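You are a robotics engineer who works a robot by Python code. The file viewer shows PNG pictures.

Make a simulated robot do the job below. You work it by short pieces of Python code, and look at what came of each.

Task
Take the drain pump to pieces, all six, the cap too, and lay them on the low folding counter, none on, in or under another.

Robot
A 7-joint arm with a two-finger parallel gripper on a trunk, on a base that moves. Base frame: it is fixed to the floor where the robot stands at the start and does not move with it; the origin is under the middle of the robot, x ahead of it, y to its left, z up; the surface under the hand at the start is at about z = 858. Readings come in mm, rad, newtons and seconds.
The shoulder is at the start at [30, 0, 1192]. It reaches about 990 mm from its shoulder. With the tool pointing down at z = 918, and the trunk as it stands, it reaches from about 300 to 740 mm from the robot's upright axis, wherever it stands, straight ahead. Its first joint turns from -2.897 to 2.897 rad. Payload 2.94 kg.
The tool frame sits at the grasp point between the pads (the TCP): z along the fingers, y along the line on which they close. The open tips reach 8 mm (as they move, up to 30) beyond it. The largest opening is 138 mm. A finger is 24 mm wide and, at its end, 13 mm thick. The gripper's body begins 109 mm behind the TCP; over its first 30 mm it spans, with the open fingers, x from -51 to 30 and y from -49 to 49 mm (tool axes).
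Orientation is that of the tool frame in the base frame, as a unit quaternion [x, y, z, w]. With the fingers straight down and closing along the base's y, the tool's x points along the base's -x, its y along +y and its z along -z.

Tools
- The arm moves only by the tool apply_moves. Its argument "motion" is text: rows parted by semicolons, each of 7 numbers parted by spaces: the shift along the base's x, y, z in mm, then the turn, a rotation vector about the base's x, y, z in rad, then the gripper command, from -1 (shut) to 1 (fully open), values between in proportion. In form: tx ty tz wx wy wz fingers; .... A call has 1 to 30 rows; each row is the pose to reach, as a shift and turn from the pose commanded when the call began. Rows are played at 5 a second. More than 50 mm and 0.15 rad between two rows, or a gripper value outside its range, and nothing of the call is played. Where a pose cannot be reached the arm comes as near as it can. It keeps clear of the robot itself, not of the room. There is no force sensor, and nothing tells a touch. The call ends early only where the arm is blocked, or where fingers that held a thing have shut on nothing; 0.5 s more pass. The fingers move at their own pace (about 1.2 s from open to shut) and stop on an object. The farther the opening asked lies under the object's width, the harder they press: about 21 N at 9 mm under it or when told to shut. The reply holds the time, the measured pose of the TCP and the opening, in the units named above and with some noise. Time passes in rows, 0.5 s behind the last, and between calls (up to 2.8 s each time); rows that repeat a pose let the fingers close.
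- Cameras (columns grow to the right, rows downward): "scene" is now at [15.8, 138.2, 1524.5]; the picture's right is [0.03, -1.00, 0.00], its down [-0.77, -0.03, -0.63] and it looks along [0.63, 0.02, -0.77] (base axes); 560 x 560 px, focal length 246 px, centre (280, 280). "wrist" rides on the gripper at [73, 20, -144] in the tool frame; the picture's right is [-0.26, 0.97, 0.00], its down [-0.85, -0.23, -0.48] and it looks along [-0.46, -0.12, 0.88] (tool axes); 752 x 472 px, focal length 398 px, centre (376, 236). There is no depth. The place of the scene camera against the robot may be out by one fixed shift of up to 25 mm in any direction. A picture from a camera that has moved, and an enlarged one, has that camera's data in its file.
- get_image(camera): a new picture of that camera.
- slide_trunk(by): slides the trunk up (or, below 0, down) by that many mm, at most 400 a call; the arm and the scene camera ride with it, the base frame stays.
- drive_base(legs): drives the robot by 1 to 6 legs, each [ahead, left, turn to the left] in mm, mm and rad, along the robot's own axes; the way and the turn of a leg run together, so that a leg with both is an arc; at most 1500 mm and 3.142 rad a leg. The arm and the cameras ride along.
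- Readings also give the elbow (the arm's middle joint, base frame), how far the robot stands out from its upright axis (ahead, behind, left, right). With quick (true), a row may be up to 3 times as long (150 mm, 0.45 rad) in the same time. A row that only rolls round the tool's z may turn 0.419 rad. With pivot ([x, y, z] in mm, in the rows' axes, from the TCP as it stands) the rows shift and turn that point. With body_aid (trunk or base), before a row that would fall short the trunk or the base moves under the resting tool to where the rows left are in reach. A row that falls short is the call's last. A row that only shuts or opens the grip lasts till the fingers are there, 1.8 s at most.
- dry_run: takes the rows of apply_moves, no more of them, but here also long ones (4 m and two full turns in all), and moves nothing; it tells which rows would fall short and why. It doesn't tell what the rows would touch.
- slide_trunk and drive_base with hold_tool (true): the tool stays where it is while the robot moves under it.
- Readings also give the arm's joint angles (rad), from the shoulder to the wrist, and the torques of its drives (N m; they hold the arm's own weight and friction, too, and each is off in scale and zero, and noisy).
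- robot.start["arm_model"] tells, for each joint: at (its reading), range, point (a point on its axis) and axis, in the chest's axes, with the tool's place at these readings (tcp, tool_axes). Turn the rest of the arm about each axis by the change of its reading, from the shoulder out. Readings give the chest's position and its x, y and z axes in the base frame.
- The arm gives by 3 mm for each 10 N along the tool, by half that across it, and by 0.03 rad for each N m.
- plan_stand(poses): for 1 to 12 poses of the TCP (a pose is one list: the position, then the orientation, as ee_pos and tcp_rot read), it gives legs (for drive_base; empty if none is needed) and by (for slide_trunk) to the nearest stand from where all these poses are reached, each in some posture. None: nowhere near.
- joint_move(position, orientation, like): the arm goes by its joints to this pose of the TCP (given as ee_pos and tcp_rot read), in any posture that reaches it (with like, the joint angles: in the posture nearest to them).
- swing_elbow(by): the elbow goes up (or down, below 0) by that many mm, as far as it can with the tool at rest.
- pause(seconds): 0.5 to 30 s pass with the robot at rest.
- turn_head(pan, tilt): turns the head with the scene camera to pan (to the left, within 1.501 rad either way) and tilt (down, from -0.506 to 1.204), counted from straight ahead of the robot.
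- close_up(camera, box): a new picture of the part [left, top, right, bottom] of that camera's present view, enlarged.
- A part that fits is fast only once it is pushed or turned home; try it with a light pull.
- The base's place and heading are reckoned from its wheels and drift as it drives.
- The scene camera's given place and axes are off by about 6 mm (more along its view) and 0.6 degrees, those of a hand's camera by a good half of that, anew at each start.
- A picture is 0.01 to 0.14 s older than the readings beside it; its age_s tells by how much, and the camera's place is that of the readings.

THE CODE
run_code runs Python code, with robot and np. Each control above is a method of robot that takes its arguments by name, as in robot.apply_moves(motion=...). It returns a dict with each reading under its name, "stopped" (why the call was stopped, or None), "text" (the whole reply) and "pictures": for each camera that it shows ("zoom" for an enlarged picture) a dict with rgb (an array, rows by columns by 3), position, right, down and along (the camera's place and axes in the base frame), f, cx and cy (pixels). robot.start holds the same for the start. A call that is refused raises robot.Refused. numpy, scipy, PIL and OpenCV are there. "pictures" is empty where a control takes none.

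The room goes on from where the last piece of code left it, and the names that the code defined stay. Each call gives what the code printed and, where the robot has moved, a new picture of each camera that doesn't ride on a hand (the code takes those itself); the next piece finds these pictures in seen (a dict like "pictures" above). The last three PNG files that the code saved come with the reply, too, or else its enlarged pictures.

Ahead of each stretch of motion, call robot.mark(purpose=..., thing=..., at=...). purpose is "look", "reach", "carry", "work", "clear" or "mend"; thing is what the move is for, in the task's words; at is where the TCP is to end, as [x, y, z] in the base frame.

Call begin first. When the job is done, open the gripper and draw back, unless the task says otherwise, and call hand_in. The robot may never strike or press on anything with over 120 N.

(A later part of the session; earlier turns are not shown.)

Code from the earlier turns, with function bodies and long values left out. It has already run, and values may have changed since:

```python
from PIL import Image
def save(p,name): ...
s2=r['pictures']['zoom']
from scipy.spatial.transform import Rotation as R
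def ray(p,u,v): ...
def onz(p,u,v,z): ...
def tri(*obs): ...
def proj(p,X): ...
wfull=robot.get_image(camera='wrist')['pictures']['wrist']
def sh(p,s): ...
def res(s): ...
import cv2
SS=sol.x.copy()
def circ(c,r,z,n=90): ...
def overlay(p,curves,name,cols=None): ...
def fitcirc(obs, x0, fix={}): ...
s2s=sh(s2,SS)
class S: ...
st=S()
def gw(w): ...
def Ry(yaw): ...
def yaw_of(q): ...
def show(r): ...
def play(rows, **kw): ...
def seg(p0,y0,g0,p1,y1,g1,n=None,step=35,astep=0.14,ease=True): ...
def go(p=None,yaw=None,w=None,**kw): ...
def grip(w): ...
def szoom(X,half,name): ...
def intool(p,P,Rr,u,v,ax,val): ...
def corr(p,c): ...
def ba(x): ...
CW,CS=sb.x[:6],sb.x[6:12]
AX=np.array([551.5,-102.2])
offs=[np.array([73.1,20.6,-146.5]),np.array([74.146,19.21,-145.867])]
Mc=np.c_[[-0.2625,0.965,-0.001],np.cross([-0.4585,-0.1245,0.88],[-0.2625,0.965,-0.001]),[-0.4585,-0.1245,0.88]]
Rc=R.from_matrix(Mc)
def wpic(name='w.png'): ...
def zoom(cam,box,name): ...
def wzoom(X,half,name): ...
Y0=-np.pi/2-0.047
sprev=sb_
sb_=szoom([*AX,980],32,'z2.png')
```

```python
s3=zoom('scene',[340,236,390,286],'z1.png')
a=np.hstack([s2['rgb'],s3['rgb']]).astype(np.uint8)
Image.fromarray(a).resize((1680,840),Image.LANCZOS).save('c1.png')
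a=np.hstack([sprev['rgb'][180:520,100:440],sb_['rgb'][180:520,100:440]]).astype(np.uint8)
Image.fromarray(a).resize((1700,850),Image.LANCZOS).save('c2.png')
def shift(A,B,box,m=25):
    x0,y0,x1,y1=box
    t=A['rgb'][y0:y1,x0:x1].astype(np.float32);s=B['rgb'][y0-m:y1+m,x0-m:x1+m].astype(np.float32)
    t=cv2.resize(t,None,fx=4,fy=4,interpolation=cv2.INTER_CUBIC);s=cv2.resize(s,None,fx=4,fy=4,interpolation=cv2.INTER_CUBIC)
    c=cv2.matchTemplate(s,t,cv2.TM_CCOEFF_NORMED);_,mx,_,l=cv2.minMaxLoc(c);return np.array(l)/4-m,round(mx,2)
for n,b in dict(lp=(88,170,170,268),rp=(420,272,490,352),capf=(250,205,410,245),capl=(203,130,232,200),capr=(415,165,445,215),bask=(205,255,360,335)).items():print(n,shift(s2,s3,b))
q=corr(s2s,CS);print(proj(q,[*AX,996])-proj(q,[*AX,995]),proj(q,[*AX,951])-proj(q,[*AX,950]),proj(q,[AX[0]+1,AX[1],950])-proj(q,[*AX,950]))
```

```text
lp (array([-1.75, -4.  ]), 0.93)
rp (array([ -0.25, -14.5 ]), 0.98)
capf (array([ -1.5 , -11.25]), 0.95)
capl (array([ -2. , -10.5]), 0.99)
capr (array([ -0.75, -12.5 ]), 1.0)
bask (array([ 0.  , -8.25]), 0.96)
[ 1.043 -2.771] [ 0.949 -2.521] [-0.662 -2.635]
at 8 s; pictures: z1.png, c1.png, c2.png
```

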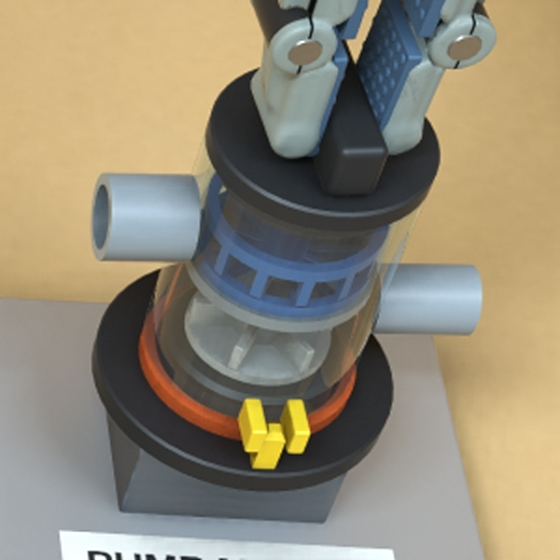

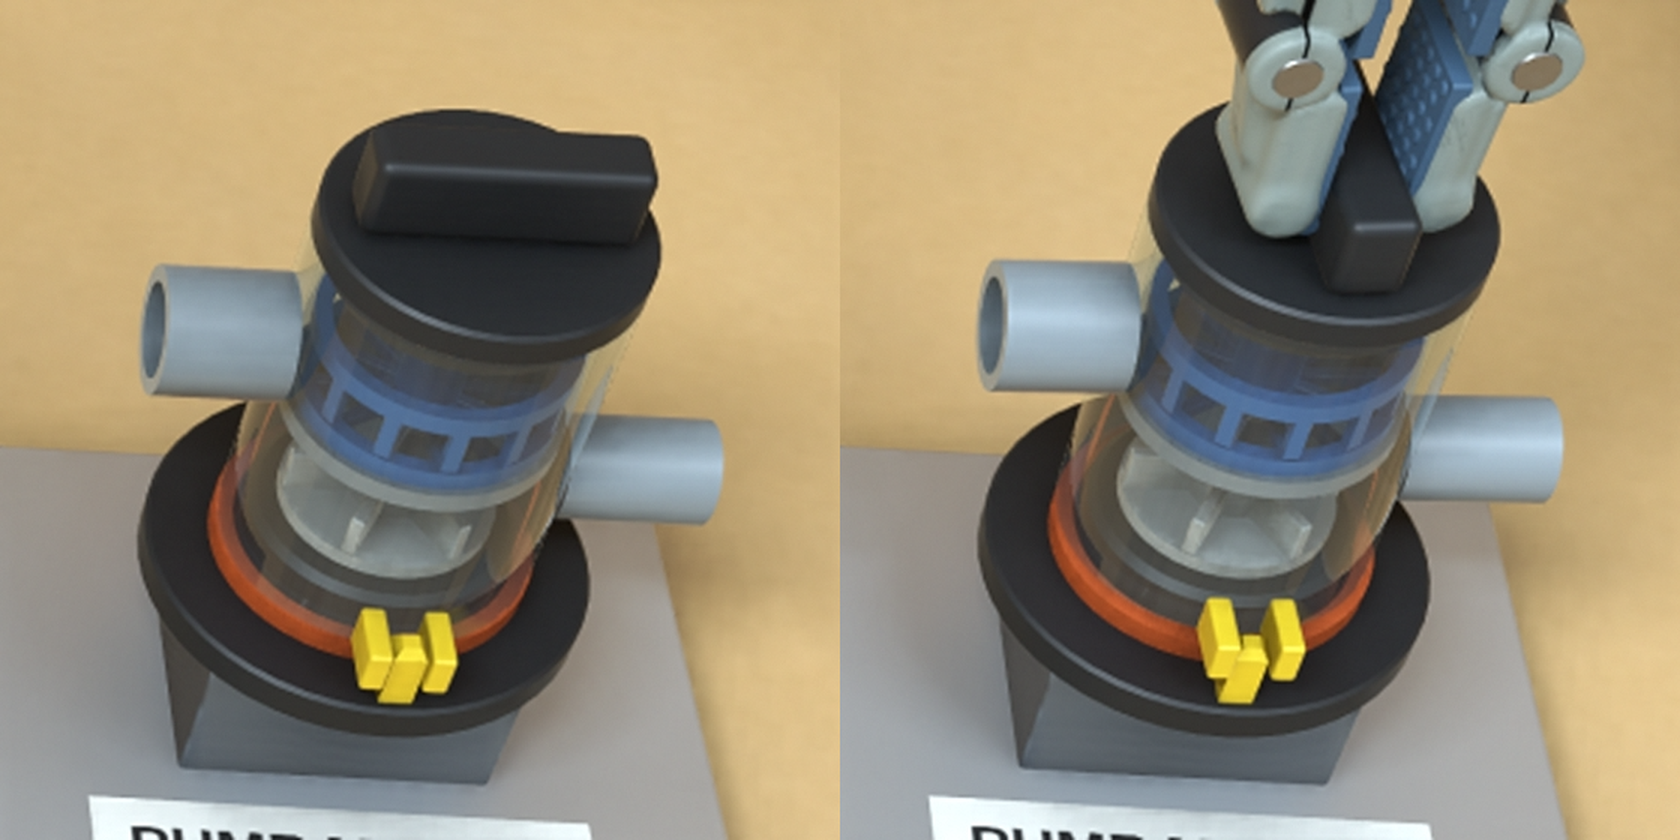

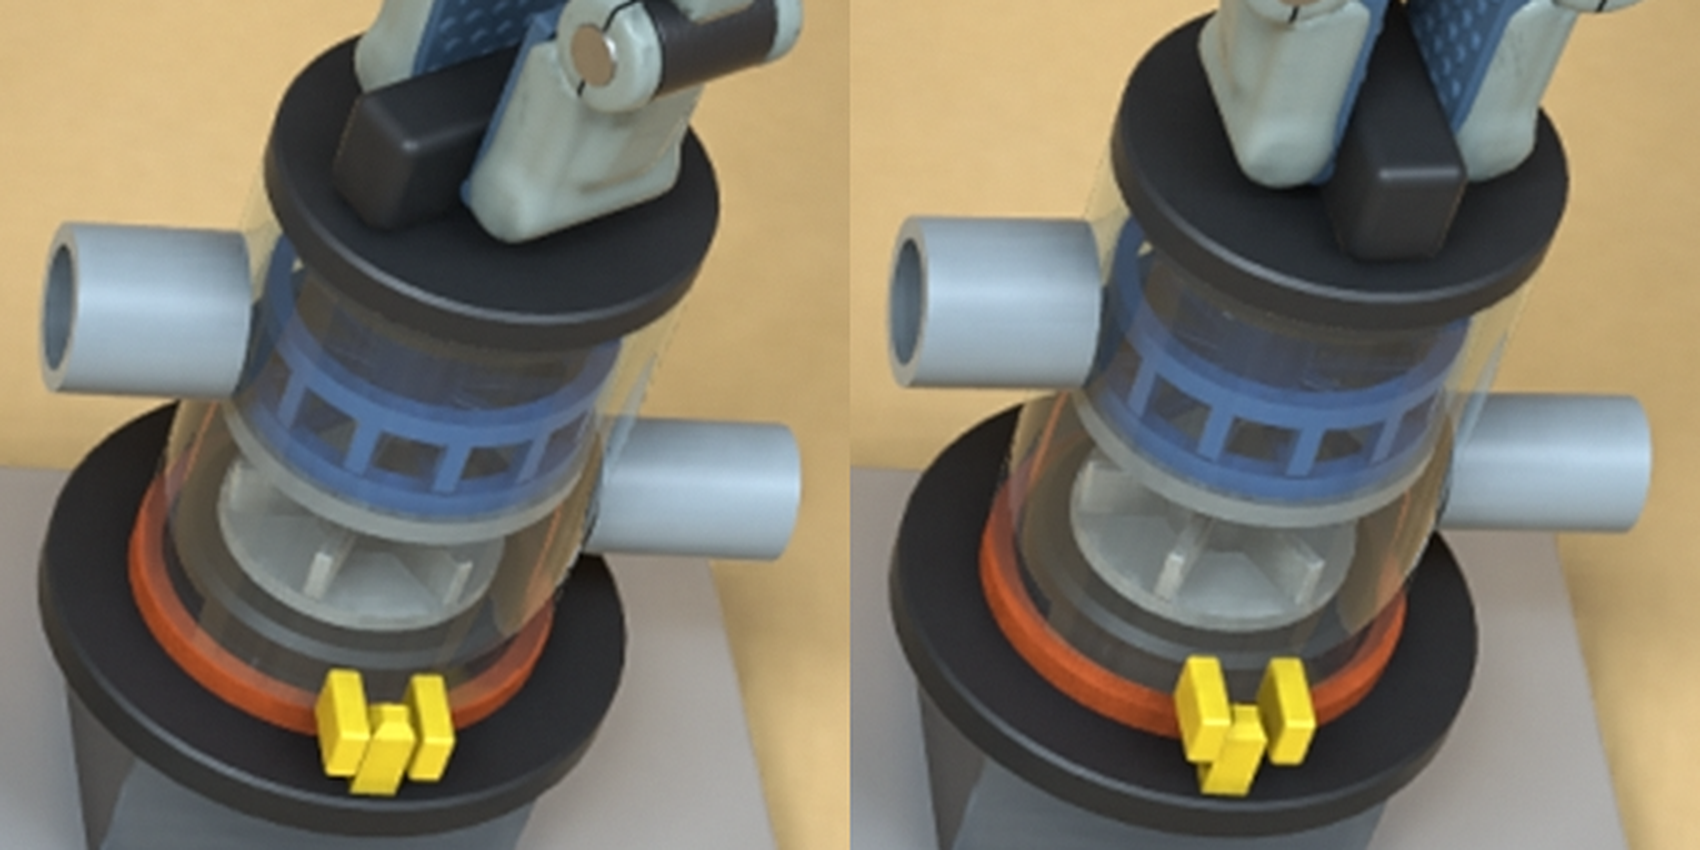

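```python
def roll(p,yaw,step=0.3):
    s=np.sign(yaw-st.yaw);y1=st.yaw+0.14*s
    rows=[(p,Ry(y1),st.g)]
    n=int(np.ceil(abs(yaw-y1)/step))
    rows+=[(p,Ry(y1+(yaw-y1)*i/n),st.g) for i in range(1,n+1)]
    r=play(rows);st.yaw=yaw;return r
def cmp():
    s3=zoom('scene',[340,236,390,286],'z1.png')
    for n,b in dict(lp=(88,170,170,268),rp=(420,272,490,352),capf=(250,205,410,245),capl=(203,130,232,200),capr=(415,165,445,215),bask=(205,255,360,335),base=(88,400,200,525)).items():print(n,shift(s2,s3,b),end='; ')
    print();return s3
roll([AX[0]+0.1,AX[1]+0.3,1030.8],Y0+3.3)
wc=wpic();s3=cmp()
```

```text
t 9.9 pos [550.9, -102.7, 1031.5] err [-0.7 -0.8  0.7] rot err [-0.    -0.     0.002] w 13.3 stopped None
  q [0.51, 0.616, 0.443, 1.604, -0.304, 0.99, -1.653] 
  tau [0.75, -19.23, 3.07, -7.57, 0.09, 0.0, -0.06] chest [0.4, 0.9, 1191.5]
  true tcp [ 551.8 -101.6 1030.8] err [0.2 0.3 0. ] rot err [-0.001 -0.001  0.001]
lp (array([-1.,  1.]), 0.95); rp (array([-1.  , -7.25]), 0.98); capf (array([ 0., -6.]), 0.97); capl (array([-0.25, -6.  ]), 1.0); capr (array([ 0.75, -7.  ]), 1.0); bask (array([ 0.  , -2.25]), 0.96); base (array([-0.25,  0.  ]), 0.99);
at 10 s; pictures: scene, w.png, z1.png
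```

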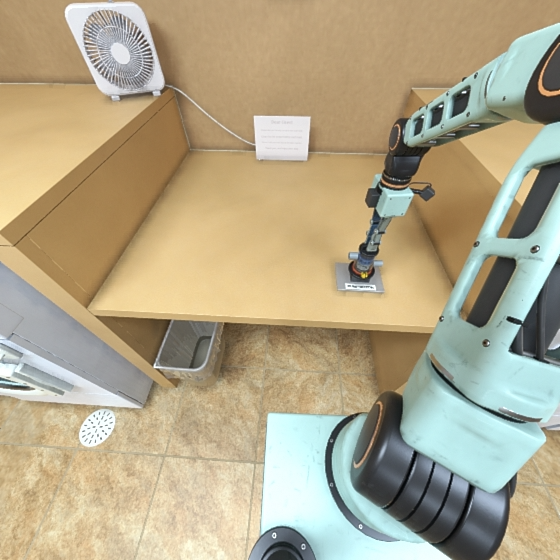

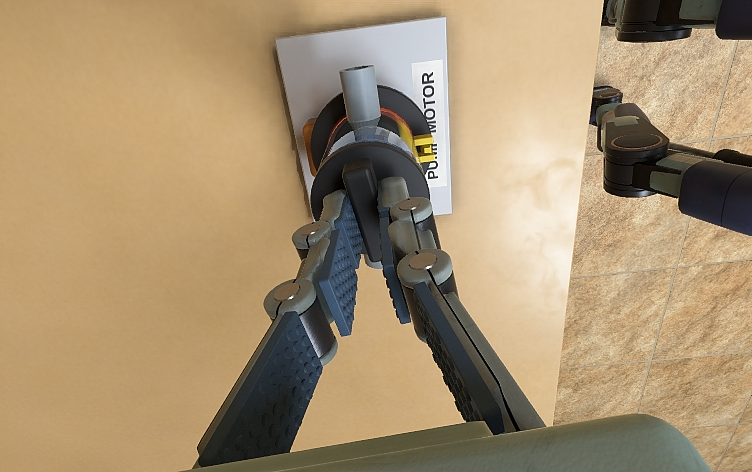

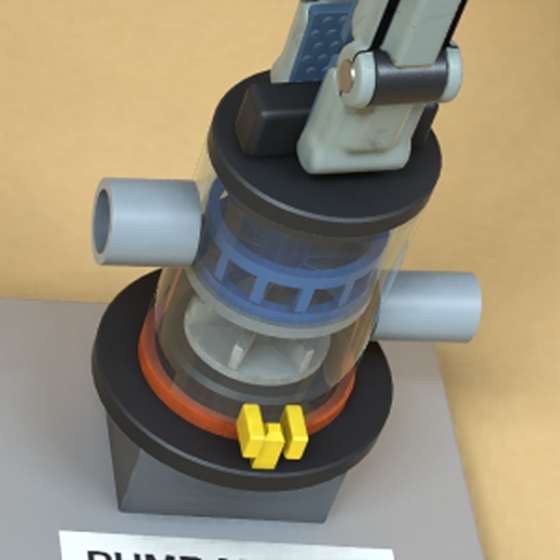

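```python
print(robot.dry_run(motion='; '.join('0 0 1 0 0 %.2f -1'%a for a in np.arange(0.2,2.41,0.1)))['text'])
```

```text
would fall short: row 20, 21, 22, 23 (row 20: joint 7 at its end (1 is at the shoulder); short by 1.0 mm and 0.122 rad; another posture of the arm reaches the last pose; with body_aid the robot looks for a place from which the rows are in reach)
at 10 s; pictures: scene
```

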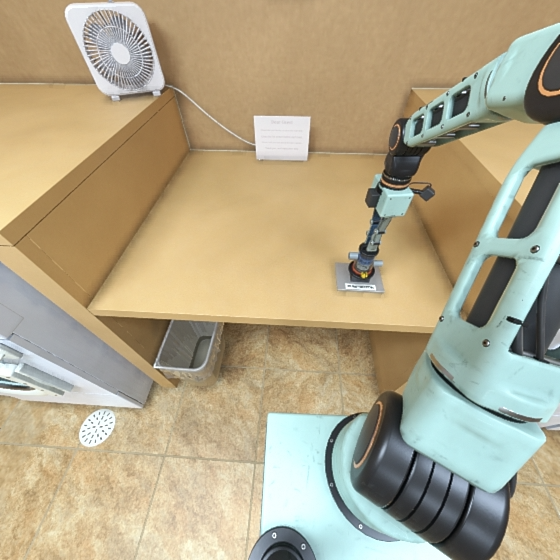

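```python
print(st.last['elbow'])
r=roll([AX[0]+0.1,AX[1]+0.1,1032.0],Y0+5.0)
print(r['elbow'])
wc=wpic();s3=cmp()
```

```text
[241.8, -102.9, 1467.0]
t 11.8 pos [551.0, -103.2, 1030.4] err [-0.6 -1.1 -1.6] rot err [-0.002 -0.002  0.002] w 13.3 stopped None
  q [0.892, 0.857, 1.08, 1.609, -0.806, 1.176, -3.014] 
  tau [0.49, -18.6, 7.76, -5.78, 0.05, 0.12, -0.13] chest [0.3, 0.4, 1191.0]
[229.7, -201.2, 1415.9]
  true tcp [ 550.2 -102.  1032.4] err [-1.4  0.1  0.4] rot err [ 0.001 -0.002  0.003]
lp (array([0.5, 0. ]), 0.98); rp (array([ 0.5, -4.5]), 0.99); capf (array([ 3.5, -8. ]), 0.96); capl (array([ 3.  , -8.25]), 0.99); capr (array([ 4.  , -8.25]), 1.0); bask (array([ 1.  , -1.75]), 0.98); base (array([-1. , -0.5]), 1.0);
at 12 s; pictures: scene, w.png, z1.png
```

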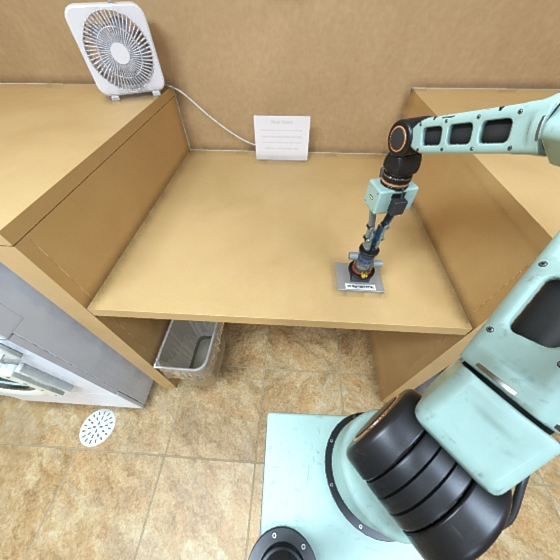

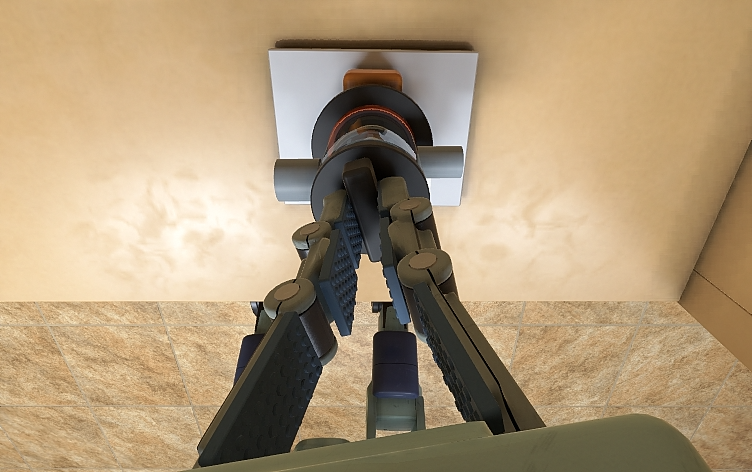

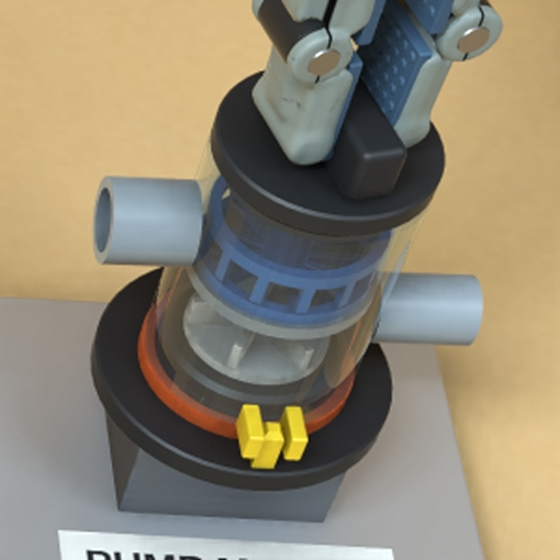

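```python
r=go([AX[0]+0.8,AX[1]+0.1,1036.0],n=1)
wc=wpic(None);s3=cmp()
```

```text
t 12.2 pos [551.3, -103.6, 1035.6] err [-1.  -1.5 -0.4] rot err [-0.002 -0.002 -0.   ] w 13.3 stopped None
  q [0.887, 0.853, 1.079, 1.599, -0.799, 1.187, -3.018] 
  tau [-0.02, -18.38, 7.63, -6.33, 0.1, -0.05, -0.09] chest [0.3, 0.9, 1191.0]
  true tcp [ 551.3 -101.8 1036.2] err [-1.   0.3  0.2] rot err [0.001 0.    0.004]
lp (array([  3.75, -13.5 ]), 0.98); rp (array([  4.75, -16.75]), 0.99); capf (array([  8.  , -21.75]), 0.96); capl (array([  6.75, -21.75]), 0.99); capr (array([  9., -23.]), 1.0); bask (array([  4.75, -14.75]), 0.97); base (array([ 0.25, -1.25]), 1.0);
at 12 s; pictures: scene, z1.png
```

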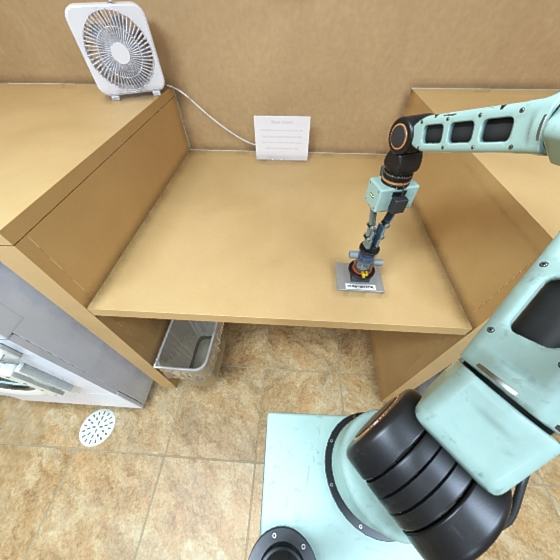

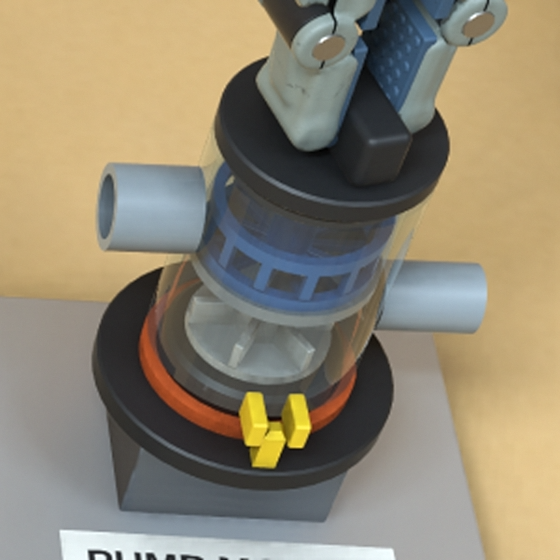

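```python
print(robot.dry_run(motion='; '.join('0 0 -4 0 0 %.2f 0'%a for a in -np.arange(0.4,6.41,0.4)))['text'])
p=[AX[0]+0.8,AX[1]+0.1,1031.2]
r=play([(p,st.R,-1),(p,st.R,gw(64))])
wpic(None);s3=cmp()
r=roll([AX[0]+0.3,AX[1]+0.8,1031.8],Y0+5.0-2*np.pi,step=0.39)
print(r['elbow'])
wc=wpic();s3=cmp()
```

```text
every row is in reach
t 13.4 pos [551.9, -102.4, 1031.4] err [-0.4 -0.3  0.2] rot err [-0.004 -0.002 -0.   ] w 63.6 stopped None
  q [0.881, 0.857, 1.072, 1.602, -0.805, 1.178, -3.011] 
  tau [0.52, -17.97, 7.33, -5.68, 0.04, -0.1, -0.07] chest [0.3, 0.9, 1191.0]
  true tcp [ 551.4 -101.7 1030.7] err [-0.9  0.4 -0.5] rot err [-0.001  0.     0.002]
lp (array([ 0.25, -2.75]), 0.97); rp (array([ 0. , -6.5]), 0.99); capf (array([  2.75, -11.25]), 0.96); capl (array([23.25, 16.75]), 0.6); capr (array([  3.5 , -12.25]), 1.0); bask (array([ 0.5, -4.5]), 0.98); base (array([ 0.5, -1. ]), 1.0); 
t 17.3 pos [552.0, -101.6, 1031.9] err [ 0.2 -0.2  0.1] rot err [-0.002  0.002 -0.002] w 63.6 stopped None
  q [-0.012, 0.593, -0.284, 1.599, 0.188, 0.979, 2.567] 
  tau [0.22, -19.89, -1.46, -7.1, -0.05, -0.2, -0.1] chest [0.4, 0.9, 1191.2]
[258.3, -5.4, 1471.5]
  true tcp [ 550.9 -101.2 1031.8] err [-0.9  0.2 -0. ] rot err [0.001 0.005 0.   ]
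lp (array([ 0.25, -2.  ]), 0.95); rp (array([ 0.25, -6.  ]), 0.98); capf (array([  3. , -10.5]), 0.94); capl (array([21.75, 25.  ]), 0.58); capr (array([  3.5, -11. ]), 1.0); bask (array([ 0.75, -3.75]), 0.97); base (array([ 0.5, -0.5]), 0.99);
at 17 s; pictures: scene, w.png, z1.png
```

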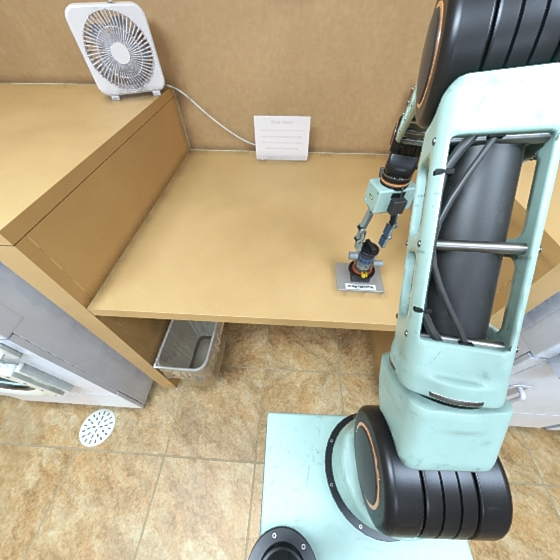

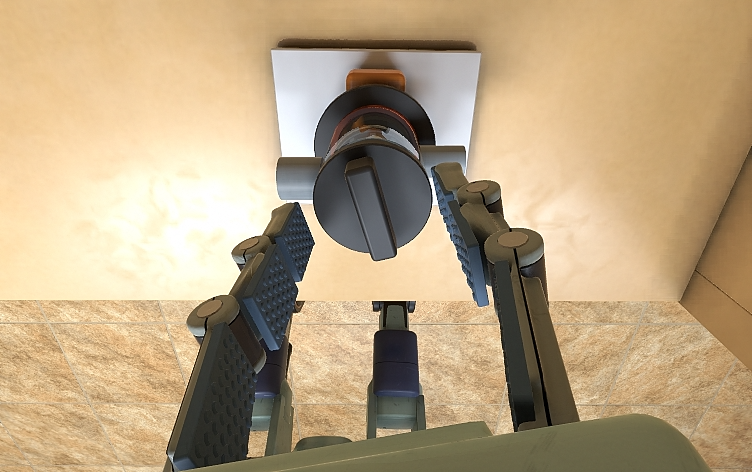

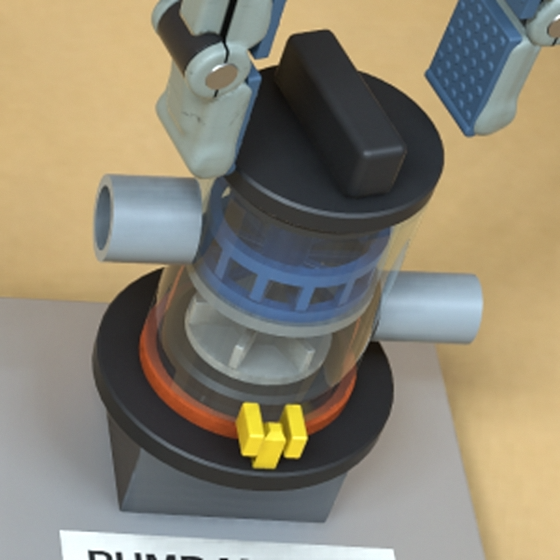

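```python
sref=s3
r=grip(0)
r=roll([AX[0]+0.3,AX[1]+0.6,1034.3],st.yaw+2.0)
wc=wpic();s3=cmp()
```

```text
t 18.2 pos [551.8, -101.9, 1031.7] err [ 0.  -0.5 -0.1] rot err [ 0.     0.    -0.002] w 13.4 stopped None
  q [-0.01, 0.593, -0.284, 1.599, 0.19, 0.979, 2.569] 
  tau [0.82, -19.71, -1.1, -7.3, 0.12, -0.04, -0.1] chest [0.3, 0.9, 1191.2]
t 20.4 pos [552.9, -101.7, 1033.9] err [ 1.1 -0.1 -0.4] rot err [-0.007  0.003  0.003] w 13.4 stopped None
  q [0.312, 0.579, 0.169, 1.597, -0.119, 0.977, 0.792] 
  tau [-0.4, -19.95, 1.81, -7.29, 0.32, -0.18, -0.03] chest [0.4, 0.9, 1191.7]
  true tcp [ 552.5 -102.1 1034.8] err [ 0.7 -0.5  0.5] rot err [-0.008  0.004  0.004]
lp (array([ 0.5, -4. ]), 0.93); rp (array([ -0.5, -11.5]), 0.98); capf (array([  4.5, -16.5]), 0.92); capl (array([  3.5, -16.5]), 0.99); capr (array([  5.25, -17.25]), 1.0); bask (array([ 1.25, -7.  ]), 0.96); base (array([-0.5,  0.5]), 0.99);
at 20 s; pictures: scene, w.png, z1.png
```

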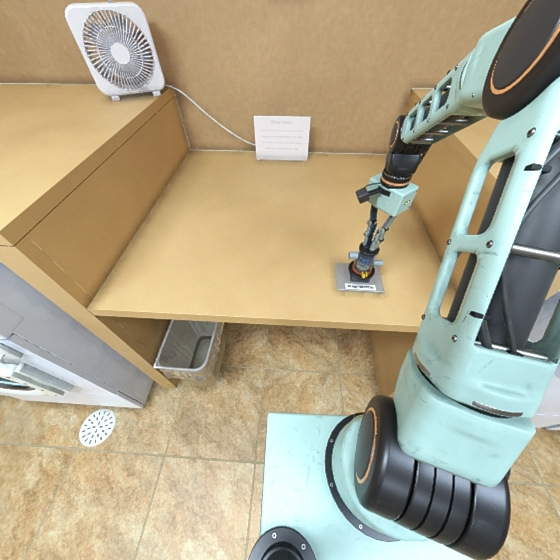

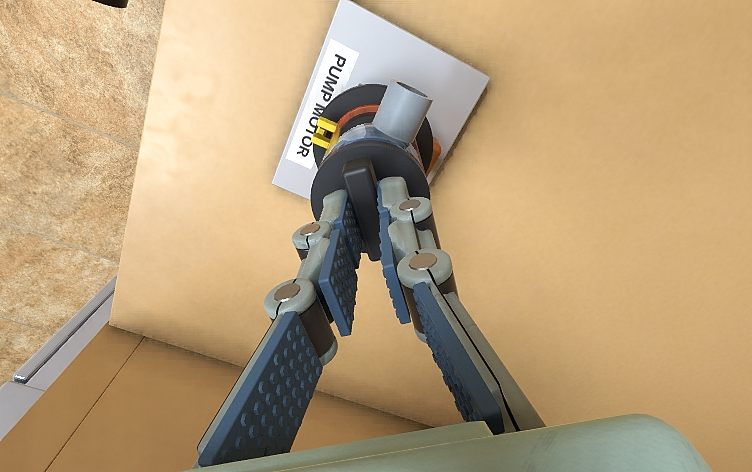

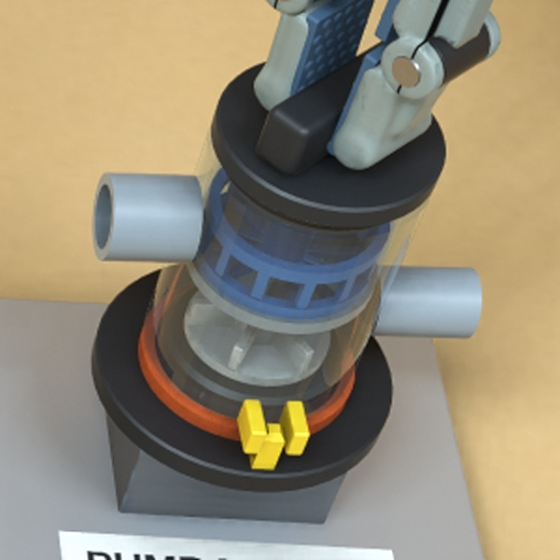

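```python
r=roll([AX[0]+0.1,AX[1]+0.4,1035.0],st.yaw+1.7)
wc=wpic(None);s3=cmp()
```

```text
t 22.4 pos [551.8, -102.8, 1035.0] err [ 0.2 -1.   0. ] rot err [-0.005 -0.004  0.005] w 13.4 stopped None
  q [0.562, 0.625, 0.52, 1.606, -0.354, 1.002, -0.733] 
  tau [0.75, -19.67, 3.68, -6.78, 0.15, 0.3, -0.13] chest [0.4, 1.0, 1191.7]
  true tcp [ 551.3 -100.4 1034.6] err [-0.3  1.4 -0.4] rot err [-0.003 -0.004  0.003]
lp (array([ 0.25, -1.5 ]), 0.95); rp (array([ 0.5, -8.5]), 0.98); capf (array([  5., -17.]), 0.9); capl (array([  3.75, -16.  ]), 0.98); capr (array([  5.5 , -17.25]), 0.99); bask (array([ 1.5, -4.5]), 0.96); base (array([-0.25,  0.5 ]), 0.99);
at 22 s; pictures: scene, z1.png
```

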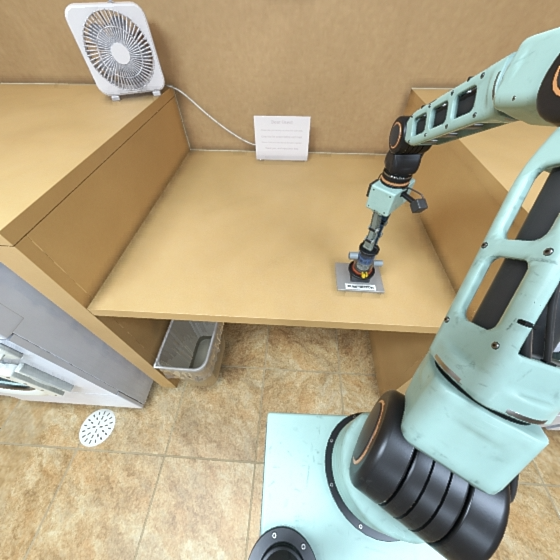

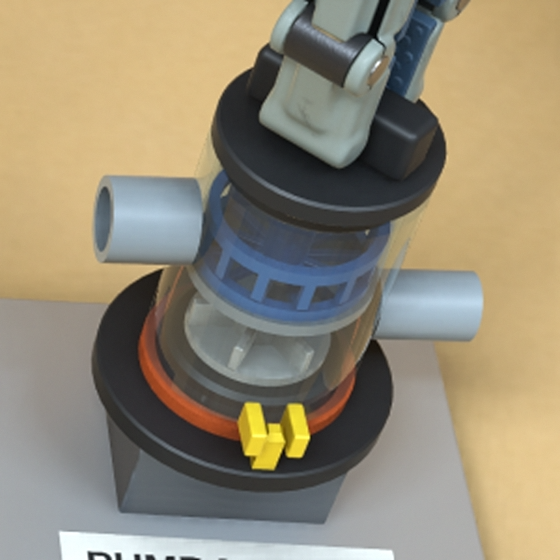

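```python
r=roll([AX[0]+0.6,AX[1]+0.0,1037.0],st.yaw+2.0)
wc=wpic(None);s3=cmp()
```

```text
t 24.4 pos [551.6, -102.9, 1037.6] err [-0.5 -0.7  0.6] rot err [0.003 0.004 0.003] w 13.4 stopped None
  q [0.834, 0.791, 0.97, 1.595, -0.698, 1.141, -2.499] 
  tau [0.98, -18.67, 6.47, -7.01, -0.26, 0.03, -0.1] chest [0.5, 0.9, 1191.1]
  true tcp [ 550.8 -101.9 1037.3] err [-1.3  0.3  0.3] rot err [0.002 0.004 0.004]
lp (array([ 1.75, -5.75]), 0.97); rp (array([  2.75, -12.25]), 0.98); capf (array([  7.75, -23.5 ]), 0.91); capl (array([  6.25, -22.75]), 0.97); capr (array([  9. , -24.5]), 1.0); bask (array([ 3.25, -8.5 ]), 0.96); base (array([ 0.25, -0.75]), 1.0);
at 24 s; pictures: scene, z1.png
```

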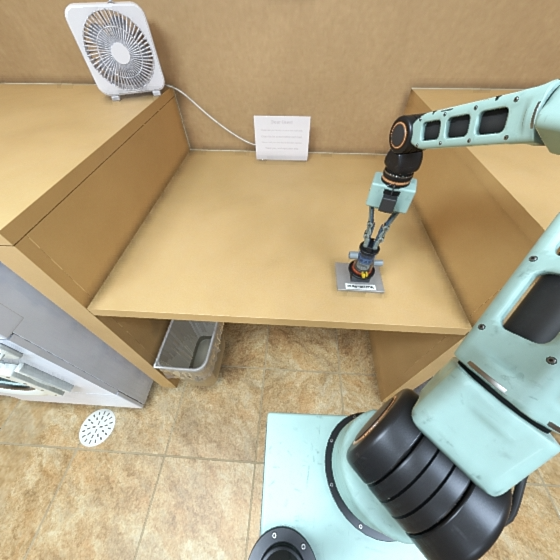

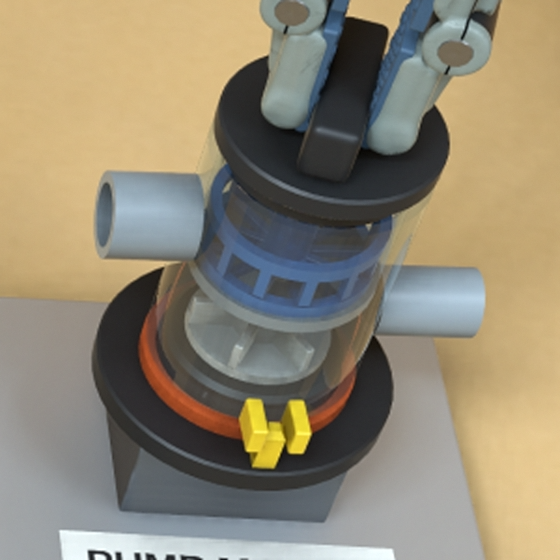

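```python
r=roll([AX[0]+0.8,AX[1]+0.0,1036.6],st.yaw+0.62)
wc=wpic(None);s3=cmp()
zz=zoom('scene',[354,240,384,270],'z2.png')
```

```text
t 25.5 pos [551.9, -102.9, 1037.9] err [-0.4 -0.7  1.3] rot err [-0.     0.002  0.004] w 13.4 stopped None
  q [0.916, 0.906, 1.157, 1.592, -0.866, 1.237, -3.018] 
  tau [0.56, -18.56, 7.83, -6.03, -0.19, 0.06, -0.1] chest [0.3, 1.1, 1191.6]
  true tcp [ 550.7 -102.4 1038.1] err [-1.6 -0.2  1.5] rot err [0.001 0.005 0.004]
lp (array([ 1.25, -5.  ]), 0.97); rp (array([  1.5 , -11.25]), 0.99); capf (array([  7.5 , -23.25]), 0.91); capl (array([  6., -23.]), 0.97); capr (array([  8.25, -23.75]), 1.0); bask (array([ 2.5, -7.5]), 0.96); base (array([-0.5,  0.5]), 1.0);
at 25 s; pictures: scene, z1.png, z2.png
```

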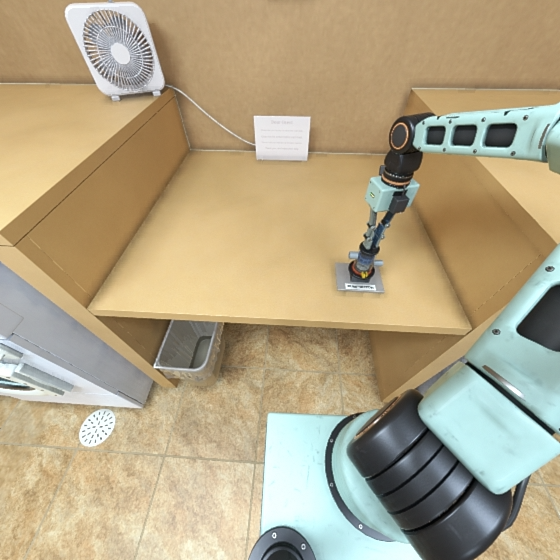

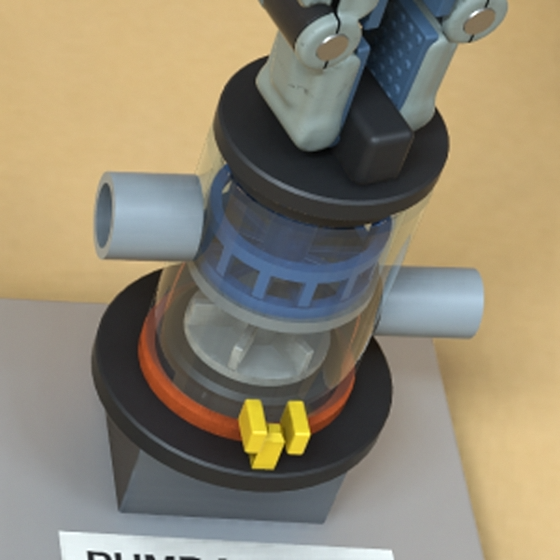

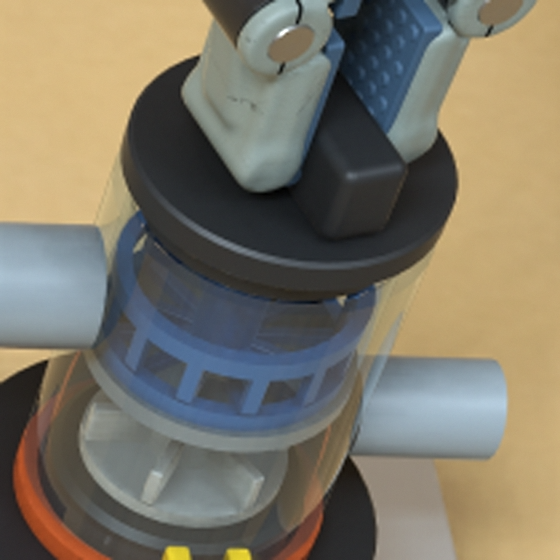

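```python
p=[AX[0]+1.0,AX[1]+0.1,1034.2]
r=play([(p,st.R,-1),(p,st.R,gw(62))])
r=roll([AX[0]+0.3,AX[1]+0.6,1034.8],st.yaw-2*np.pi,step=0.39)
wpic(None);s3=cmp()
r=grip(0)
r=roll([AX[0]+0.1,AX[1]+0.5,1037.8],st.yaw+2.3)
wc=wpic();s3=cmp()
```

```text
t 26.5 pos [552.0, -101.5, 1034.7] err [-0.5  0.6  0.5] rot err [0.004 0.001 0.004] w 61.6 stopped None
  q [0.916, 0.906, 1.154, 1.595, -0.867, 1.229, -3.016] 
  tau [0.26, -18.02, 8.02, -5.25, 0.03, -0.07, -0.05] chest [0.3, 0.9, 1191.6]
t 30.4 pos [552.7, -102.8, 1035.0] err [ 0.9 -1.2  0.2] rot err [-0.002 -0.    -0.005] w 61.6 stopped None
  q [0.044, 0.578, -0.204, 1.6, 0.131, 0.976, 2.581] 
  tau [0.58, -18.99, -0.74, -7.06, -0.08, -0.19, -0.13] chest [0.3, 1.0, 1191.2]
  true tcp [ 550.4 -101.8 1036.2] err [-1.4 -0.2  1.4] rot err [-0.003 -0.001 -0.004]
lp (array([ 0.25, -1.5 ]), 0.95); rp (array([-0.25, -7.25]), 0.97); capf (array([  6.75, -19.  ]), 0.88); capl (array([23.25, 25.  ]), 0.44); capr (array([  7., -20.]), 1.0); bask (array([ 1., -4.]), 0.96); base (array([ 0.25, -0.75]), 0.99); 
t 31.3 pos [552.6, -103.0, 1034.7] err [ 0.8 -1.4 -0.1] rot err [0.    0.    0.002] w 13.1 stopped None
  q [0.045, 0.578, -0.204, 1.6, 0.129, 0.976, 2.574] 
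  tau [0.44, -19.05, -0.73, -7.64, 0.1, -0.07, -0.08] chest [0.3, 0.9, 1191.2]
t 33.5 pos [550.7, -103.4, 1039.5] err [-0.9 -1.7  1.7] rot err [-0.001 -0.002  0.001] w 13.1 stopped None
  q [0.408, 0.583, 0.295, 1.6, -0.192, 0.986, 0.51] 
  tau [0.16, -19.08, 1.94, -7.45, 0.1, -0.11, -0.03] chest [0.3, 0.9, 1191.7]
  true tcp [ 552.  -102.  1039.5] err [ 0.4 -0.3  1.7] rot err [ 0.001 -0.003  0.001]
lp (array([ 0.  , -0.25]), 0.96); rp (array([ 0.  , -4.25]), 0.97); capf (array([ 11.  , -24.25]), 0.85); capl (array([  9.25, -24.5 ]), 0.94); capr (array([ 12., -25.]), 1.0); bask (array([ 0.5 , -1.75]), 0.95); base (array([-0.5 ,  0.25]), 0.99);
at 34 s; pictures: scene, w.png, z1.png
```

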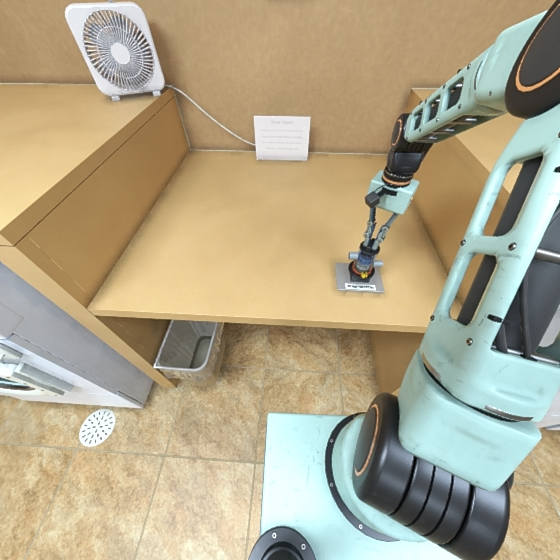

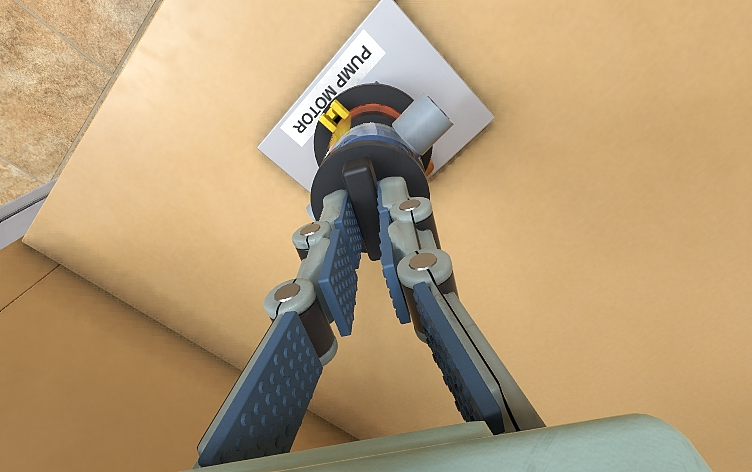

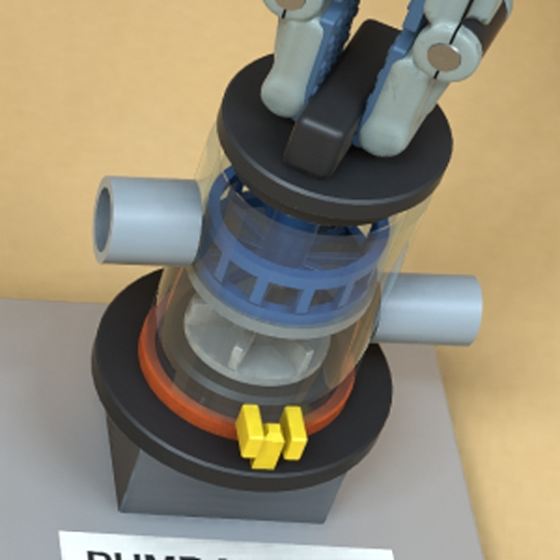

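```python
robot.mark(purpose='carry',thing='cap',at=[470,150,908])
r=go([AX[0],AX[1]+0.5,1046],n=2,ease=False)
s3=zoom('scene',[340,236,390,286],'z1.png');d,_=shift(s2,s3,(88,170,170,268));print(d)
if d[1]>-6:
    r=go([AX[0],AX[1]+0.5,1085],n=3)
wc=wpic();s4=szoom([*AX,1000],32,'z1.png')
```

```text
t 34.3 pos [550.3, -102.9, 1046.5] err [-1.2 -1.2  0.5] rot err [ 0.002 -0.001 -0.003] w 13.1 stopped None
  q [0.407, 0.571, 0.295, 1.593, -0.185, 1.004, 0.511] 
  tau [0.49, -19.48, 2.23, -7.79, 0.07, 0.0, -0.07] chest [0.3, 0.9, 1191.6]
[ 0.25 -0.25]
t 35.4 pos [551.1, -102.9, 1086.1] err [-0.4 -1.2  1.1] rot err [-0.001 -0.002 -0.003] w 13.1 stopped None
  q [0.41, 0.524, 0.3, 1.546, -0.166, 1.094, 0.496] 
  tau [0.16, -18.81, 1.81, -8.12, 0.04, 0.02, -0.04] chest [0.4, 0.9, 1191.6]
  true tcp [ 551.5 -101.8 1085.7] err [-0.  -0.1  0.7] rot err [-0.001 -0.003 -0.002]
at 35 s; pictures: scene, w.png, z1.png
```

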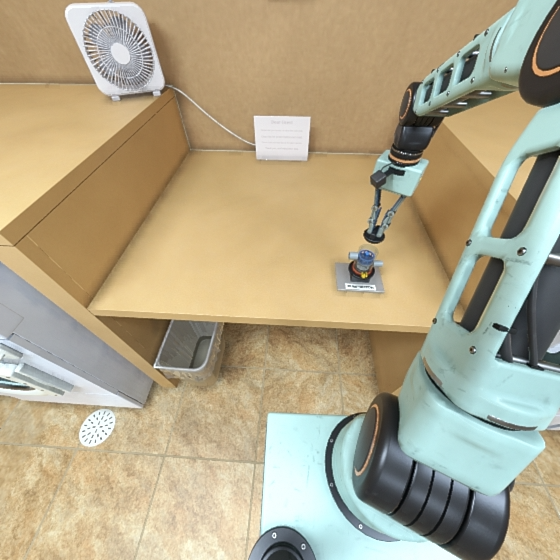

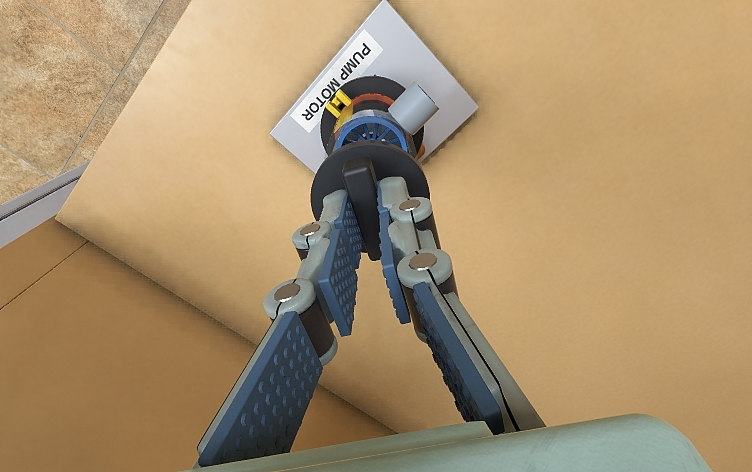

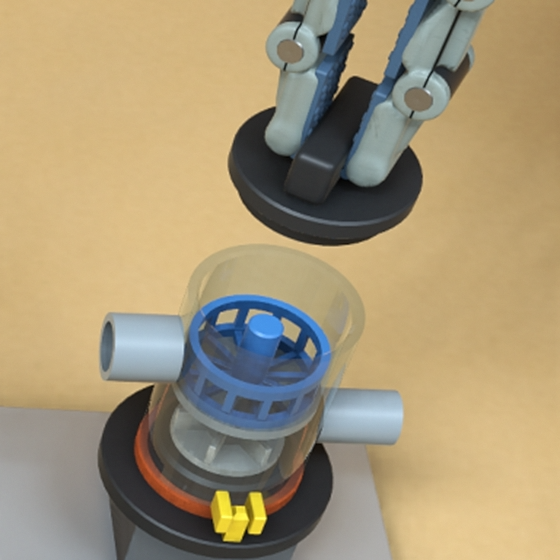

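```python
s5=zoom('scene',[350,238,386,274],'z2.png')
s6=szoom([*AX,1050],16,'z3.png')
print('cap top',fitcirc([(s4,[(231,155),(245,190),(290,216),(340,224),(390,211),(421,178),(270,109)])],[551.5,-102,28.8,1053],fix={2:28.8}))
print('cap top',fitcirc([(s4,[(231,155),(245,190),(290,216),(340,224),(390,211),(421,178),(270,109)])],[551.5,-102,28.8,1053],fix={0:551.5}))
print('rim out',fitcirc([(s4,[(184,290),(200,262),(255,244),(310,255),(350,283),(365,315),(350,348)])],[551.5,-102,28.8,990],fix={0:551.5}))
print('basket top',fitcirc([(s4,[(189,338),(205,308),(248,294),(300,309),(331,352),(310,381),(270,390),(220,376)])],[551.5,-102,28.8,990],fix={0:551.5}))
print('stem top',fitcirc([(s4,[(248,325),(264,314),(283,328),(268,340)])],[551.5,-102,6,980],fix={0:551.5}))
```

```text
cap top (array([ 550.4, -100. ,   28.8, 1051.3]), 0.88)
cap top (array([ 551.5, -100.5,   28.8, 1050.4]), 0.88)
rim out (array([ 551.5, -102. ,   29.6,  988.7]), 0.2)
basket top (array([ 551.5, -101.9,   23.4,  970.7]), 0.47)
stem top (array([ 551.5, -102. ,    6.1,  977.7]), 0.22)
at 35 s; pictures: z2.png, z3.png
```

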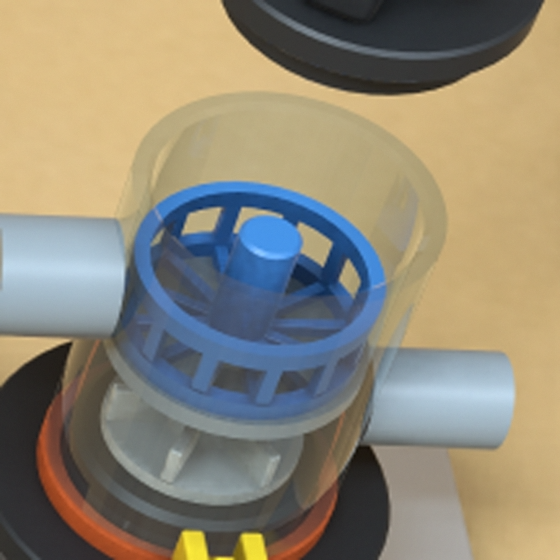

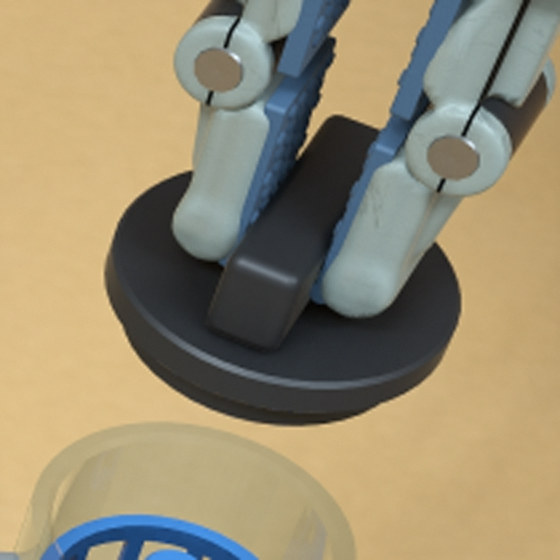

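```python
c1=fitcirc([(s6,[(107,265),(135,322),(200,363),(300,386),(400,368),(460,300),(160,180)])],[551.5,-102,28.8,1053],fix={0:551.0});print('cap top',c1)
c2=fitcirc([(s6,[(120,318),(200,381),(300,404),(400,390),(445,352)])],c1[0],fix={0:c1[0][0],1:c1[0][1],2:c1[0][2]});print('cap under',c2)
c3=fitcirc([(s6,[(128,340),(160,380),(220,412),(300,425),(350,418),(380,405)])],c1[0],fix={0:c1[0][0],1:c1[0][1]});print('plug',c3)
c4=fitcirc([(s5,[(140,160),(175,115),(260,91),(350,112),(420,165),(448,225),(430,275)])],[551.5,-102,28.8,990],fix={0:551.5});print('rim out',c4)
c5=fitcirc([(s5,[(160,170),(190,130),(260,110),(340,127),(400,172),(424,225)])],[551.5,-102,28.8,990],fix={0:551.5,3:c4[0][3]});print('rim in',c5)
c6=fitcirc([(s5,[(133,252),(160,202),(235,181),(330,208),(385,285),(350,345),(280,358),(190,333)])],[551.5,-102,28.8,990],fix={0:551.5});print('basket',c6)
c7=fitcirc([(s5,[(121,345),(160,390),(220,414),(265,419),(320,408),(355,378)])],[551.5,-102,23.5,950],fix={0:551.5,2:c6[0][2]});print('basket bottom',c7)
c8=fitcirc([(s5,[(106,355),(140,402),(200,431),(265,439),(320,428),(360,395)])],[551.5,-102,23.5,950],fix={0:551.5});print('ledge bottom',c8)
c9=fitcirc([(s5,[(101,420),(125,470),(170,495),(220,502),(275,487),(302,450)])],[551.5,-102,23.5,950],fix={0:551.5});print('imp',c9)
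overlay(s6,[circ(c[0][:2],c[0][2],c[0][3]) for c in (c1,c2,c3)],'o1.png')
overlay(s5,[circ(c[0][:2],c[0][2],c[0][3]) for c in (c4,c5,c6,c7,c8,c9)],'o2.png')
```

```text
cap top (array([ 551. , -100.4,   29.4, 1051.1]), 0.59)
cap under (array([ 551. , -100.4,   29.4, 1047.4]), 0.56)
plug (array([ 551. , -100.4,   25.5, 1039.6]), 0.69)
rim out (array([ 551.5, -103.1,   29. ,  988.6]), 0.53)
rim in (array([ 551.5, -102.8,   24.2,  988.6]), 0.34)
basket (array([ 551.5, -102. ,   24. ,  969.7]), 0.16)
basket bottom (array([ 551.5, -102.2,   24. ,  952.5]), 0.2)
ledge bottom (array([ 551.5, -102.2,   26. ,  948.8]), 0.29)
imp (array([ 551.5, -102.2,   20. ,  923.4]), 0.35)
at 35 s; pictures: o1.png, o2.png
```

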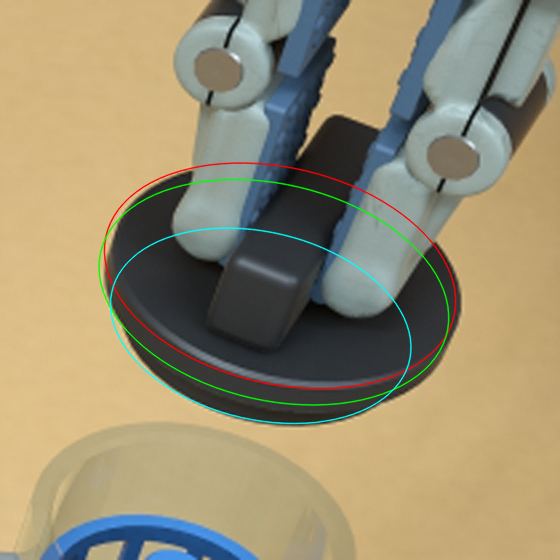

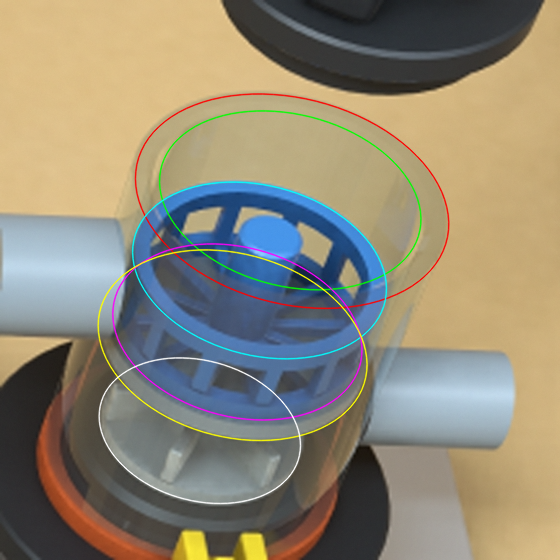

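```python
print(tri((corr(wfull,CW),205,150),(wc,55,219)))
def curve(pts,rad=60):
    pts=[np.array(p,float) for p in pts];out=[pts[0]]
    for i in range(1,len(pts)-1):
        a,b,c=pts[i-1:i+2];la=np.linalg.norm(b-a);lc=np.linalg.norm(c-b)
        ra=min(rad,la*(1 if i==1 else .5));rc=min(rad,lc*(1 if i==len(pts)-2 else .5))
        A=b+(a-b)*ra/la;C=b+(c-b)*rc/lc
        out+=[(1-t)**2*A+2*t*(1-t)*b+t*t*C for t in np.linspace(0,1,15)]
    out.append(pts[-1]);return np.array(out)
def path(pts,yaw=None,w=None,vmax=42,v0=16,v1=10,acc=10,rad=60,wspan=(0.1,0.8),yspan=(0.1,0.85),dry=False):
    C=curve([st.p]+list(pts),rad);s=np.r_[0,np.cumsum(np.linalg.norm(np.diff(C,axis=0),axis=1))];L=s[-1]
    ss=np.linspace(0,L,600);v=np.minimum(vmax,np.minimum(np.sqrt(v0**2+2*acc*ss),np.sqrt(v1**2+2*acc*(L-ss))))
    T=np.r_[0,np.cumsum(np.diff(ss)/v[1:])]
    yaw=st.yaw if yaw is None else yaw;g=st.g if w is None else gw(w)
    n=int(max(np.ceil(T[-1]),np.ceil(abs(yaw-st.yaw)/0.145/(yspan[1]-yspan[0]))))
    rows=[]
    for i in range(1,n+1):
        t=i/n;si=np.interp(t*T[-1],T,ss);p=np.array([np.interp(si,s,C[:,k]) for k in range(3)])
        fy=np.clip((t-yspan[0])/(yspan[1]-yspan[0]),0,1);fg=np.clip((t-wspan[0])/(wspan[1]-wspan[0]),0,1)
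        rows.append((p,Ry(st.yaw+(yaw-st.yaw)*fy),st.g+(g-st.g)*fg))
    if dry:
        for p,Rr,g in rows: print(p.round(0),round((g+1)*69))
        return
    r=play(rows);st.yaw=yaw;return r
robot.mark(purpose='carry',thing='cap',at=[470,290,905])
r=path([[525,20,1085],[470,290,990],[470,290,912]],yaw=0.0,rad=70)
we=wpic();s7=szoom([470,290,880],18,'z1.png')
```

```text
(array([ 374.6, -400.2,  856.8]), [1.5, 1.5])
t 38.6 pos [469.7, 288.6, 910.4] err [-0.3 -1.4 -1.6] rot err [ 0.002  0.002 -0.004] w 13.1 stopped None
  q [-0.274, 0.81, 0.421, 1.677, -0.447, 0.752, 0.915] 
  tau [0.18, -21.28, 3.47, -5.79, 0.02, -0.16, -0.06] chest [0.5, 0.9, 1191.9]
  true tcp [469.7 289.  909.7] err [-0.3 -1.  -2.3] rot err [-0.001  0.001 -0.004]
at 39 s; pictures: scene, w.png, z1.png
```

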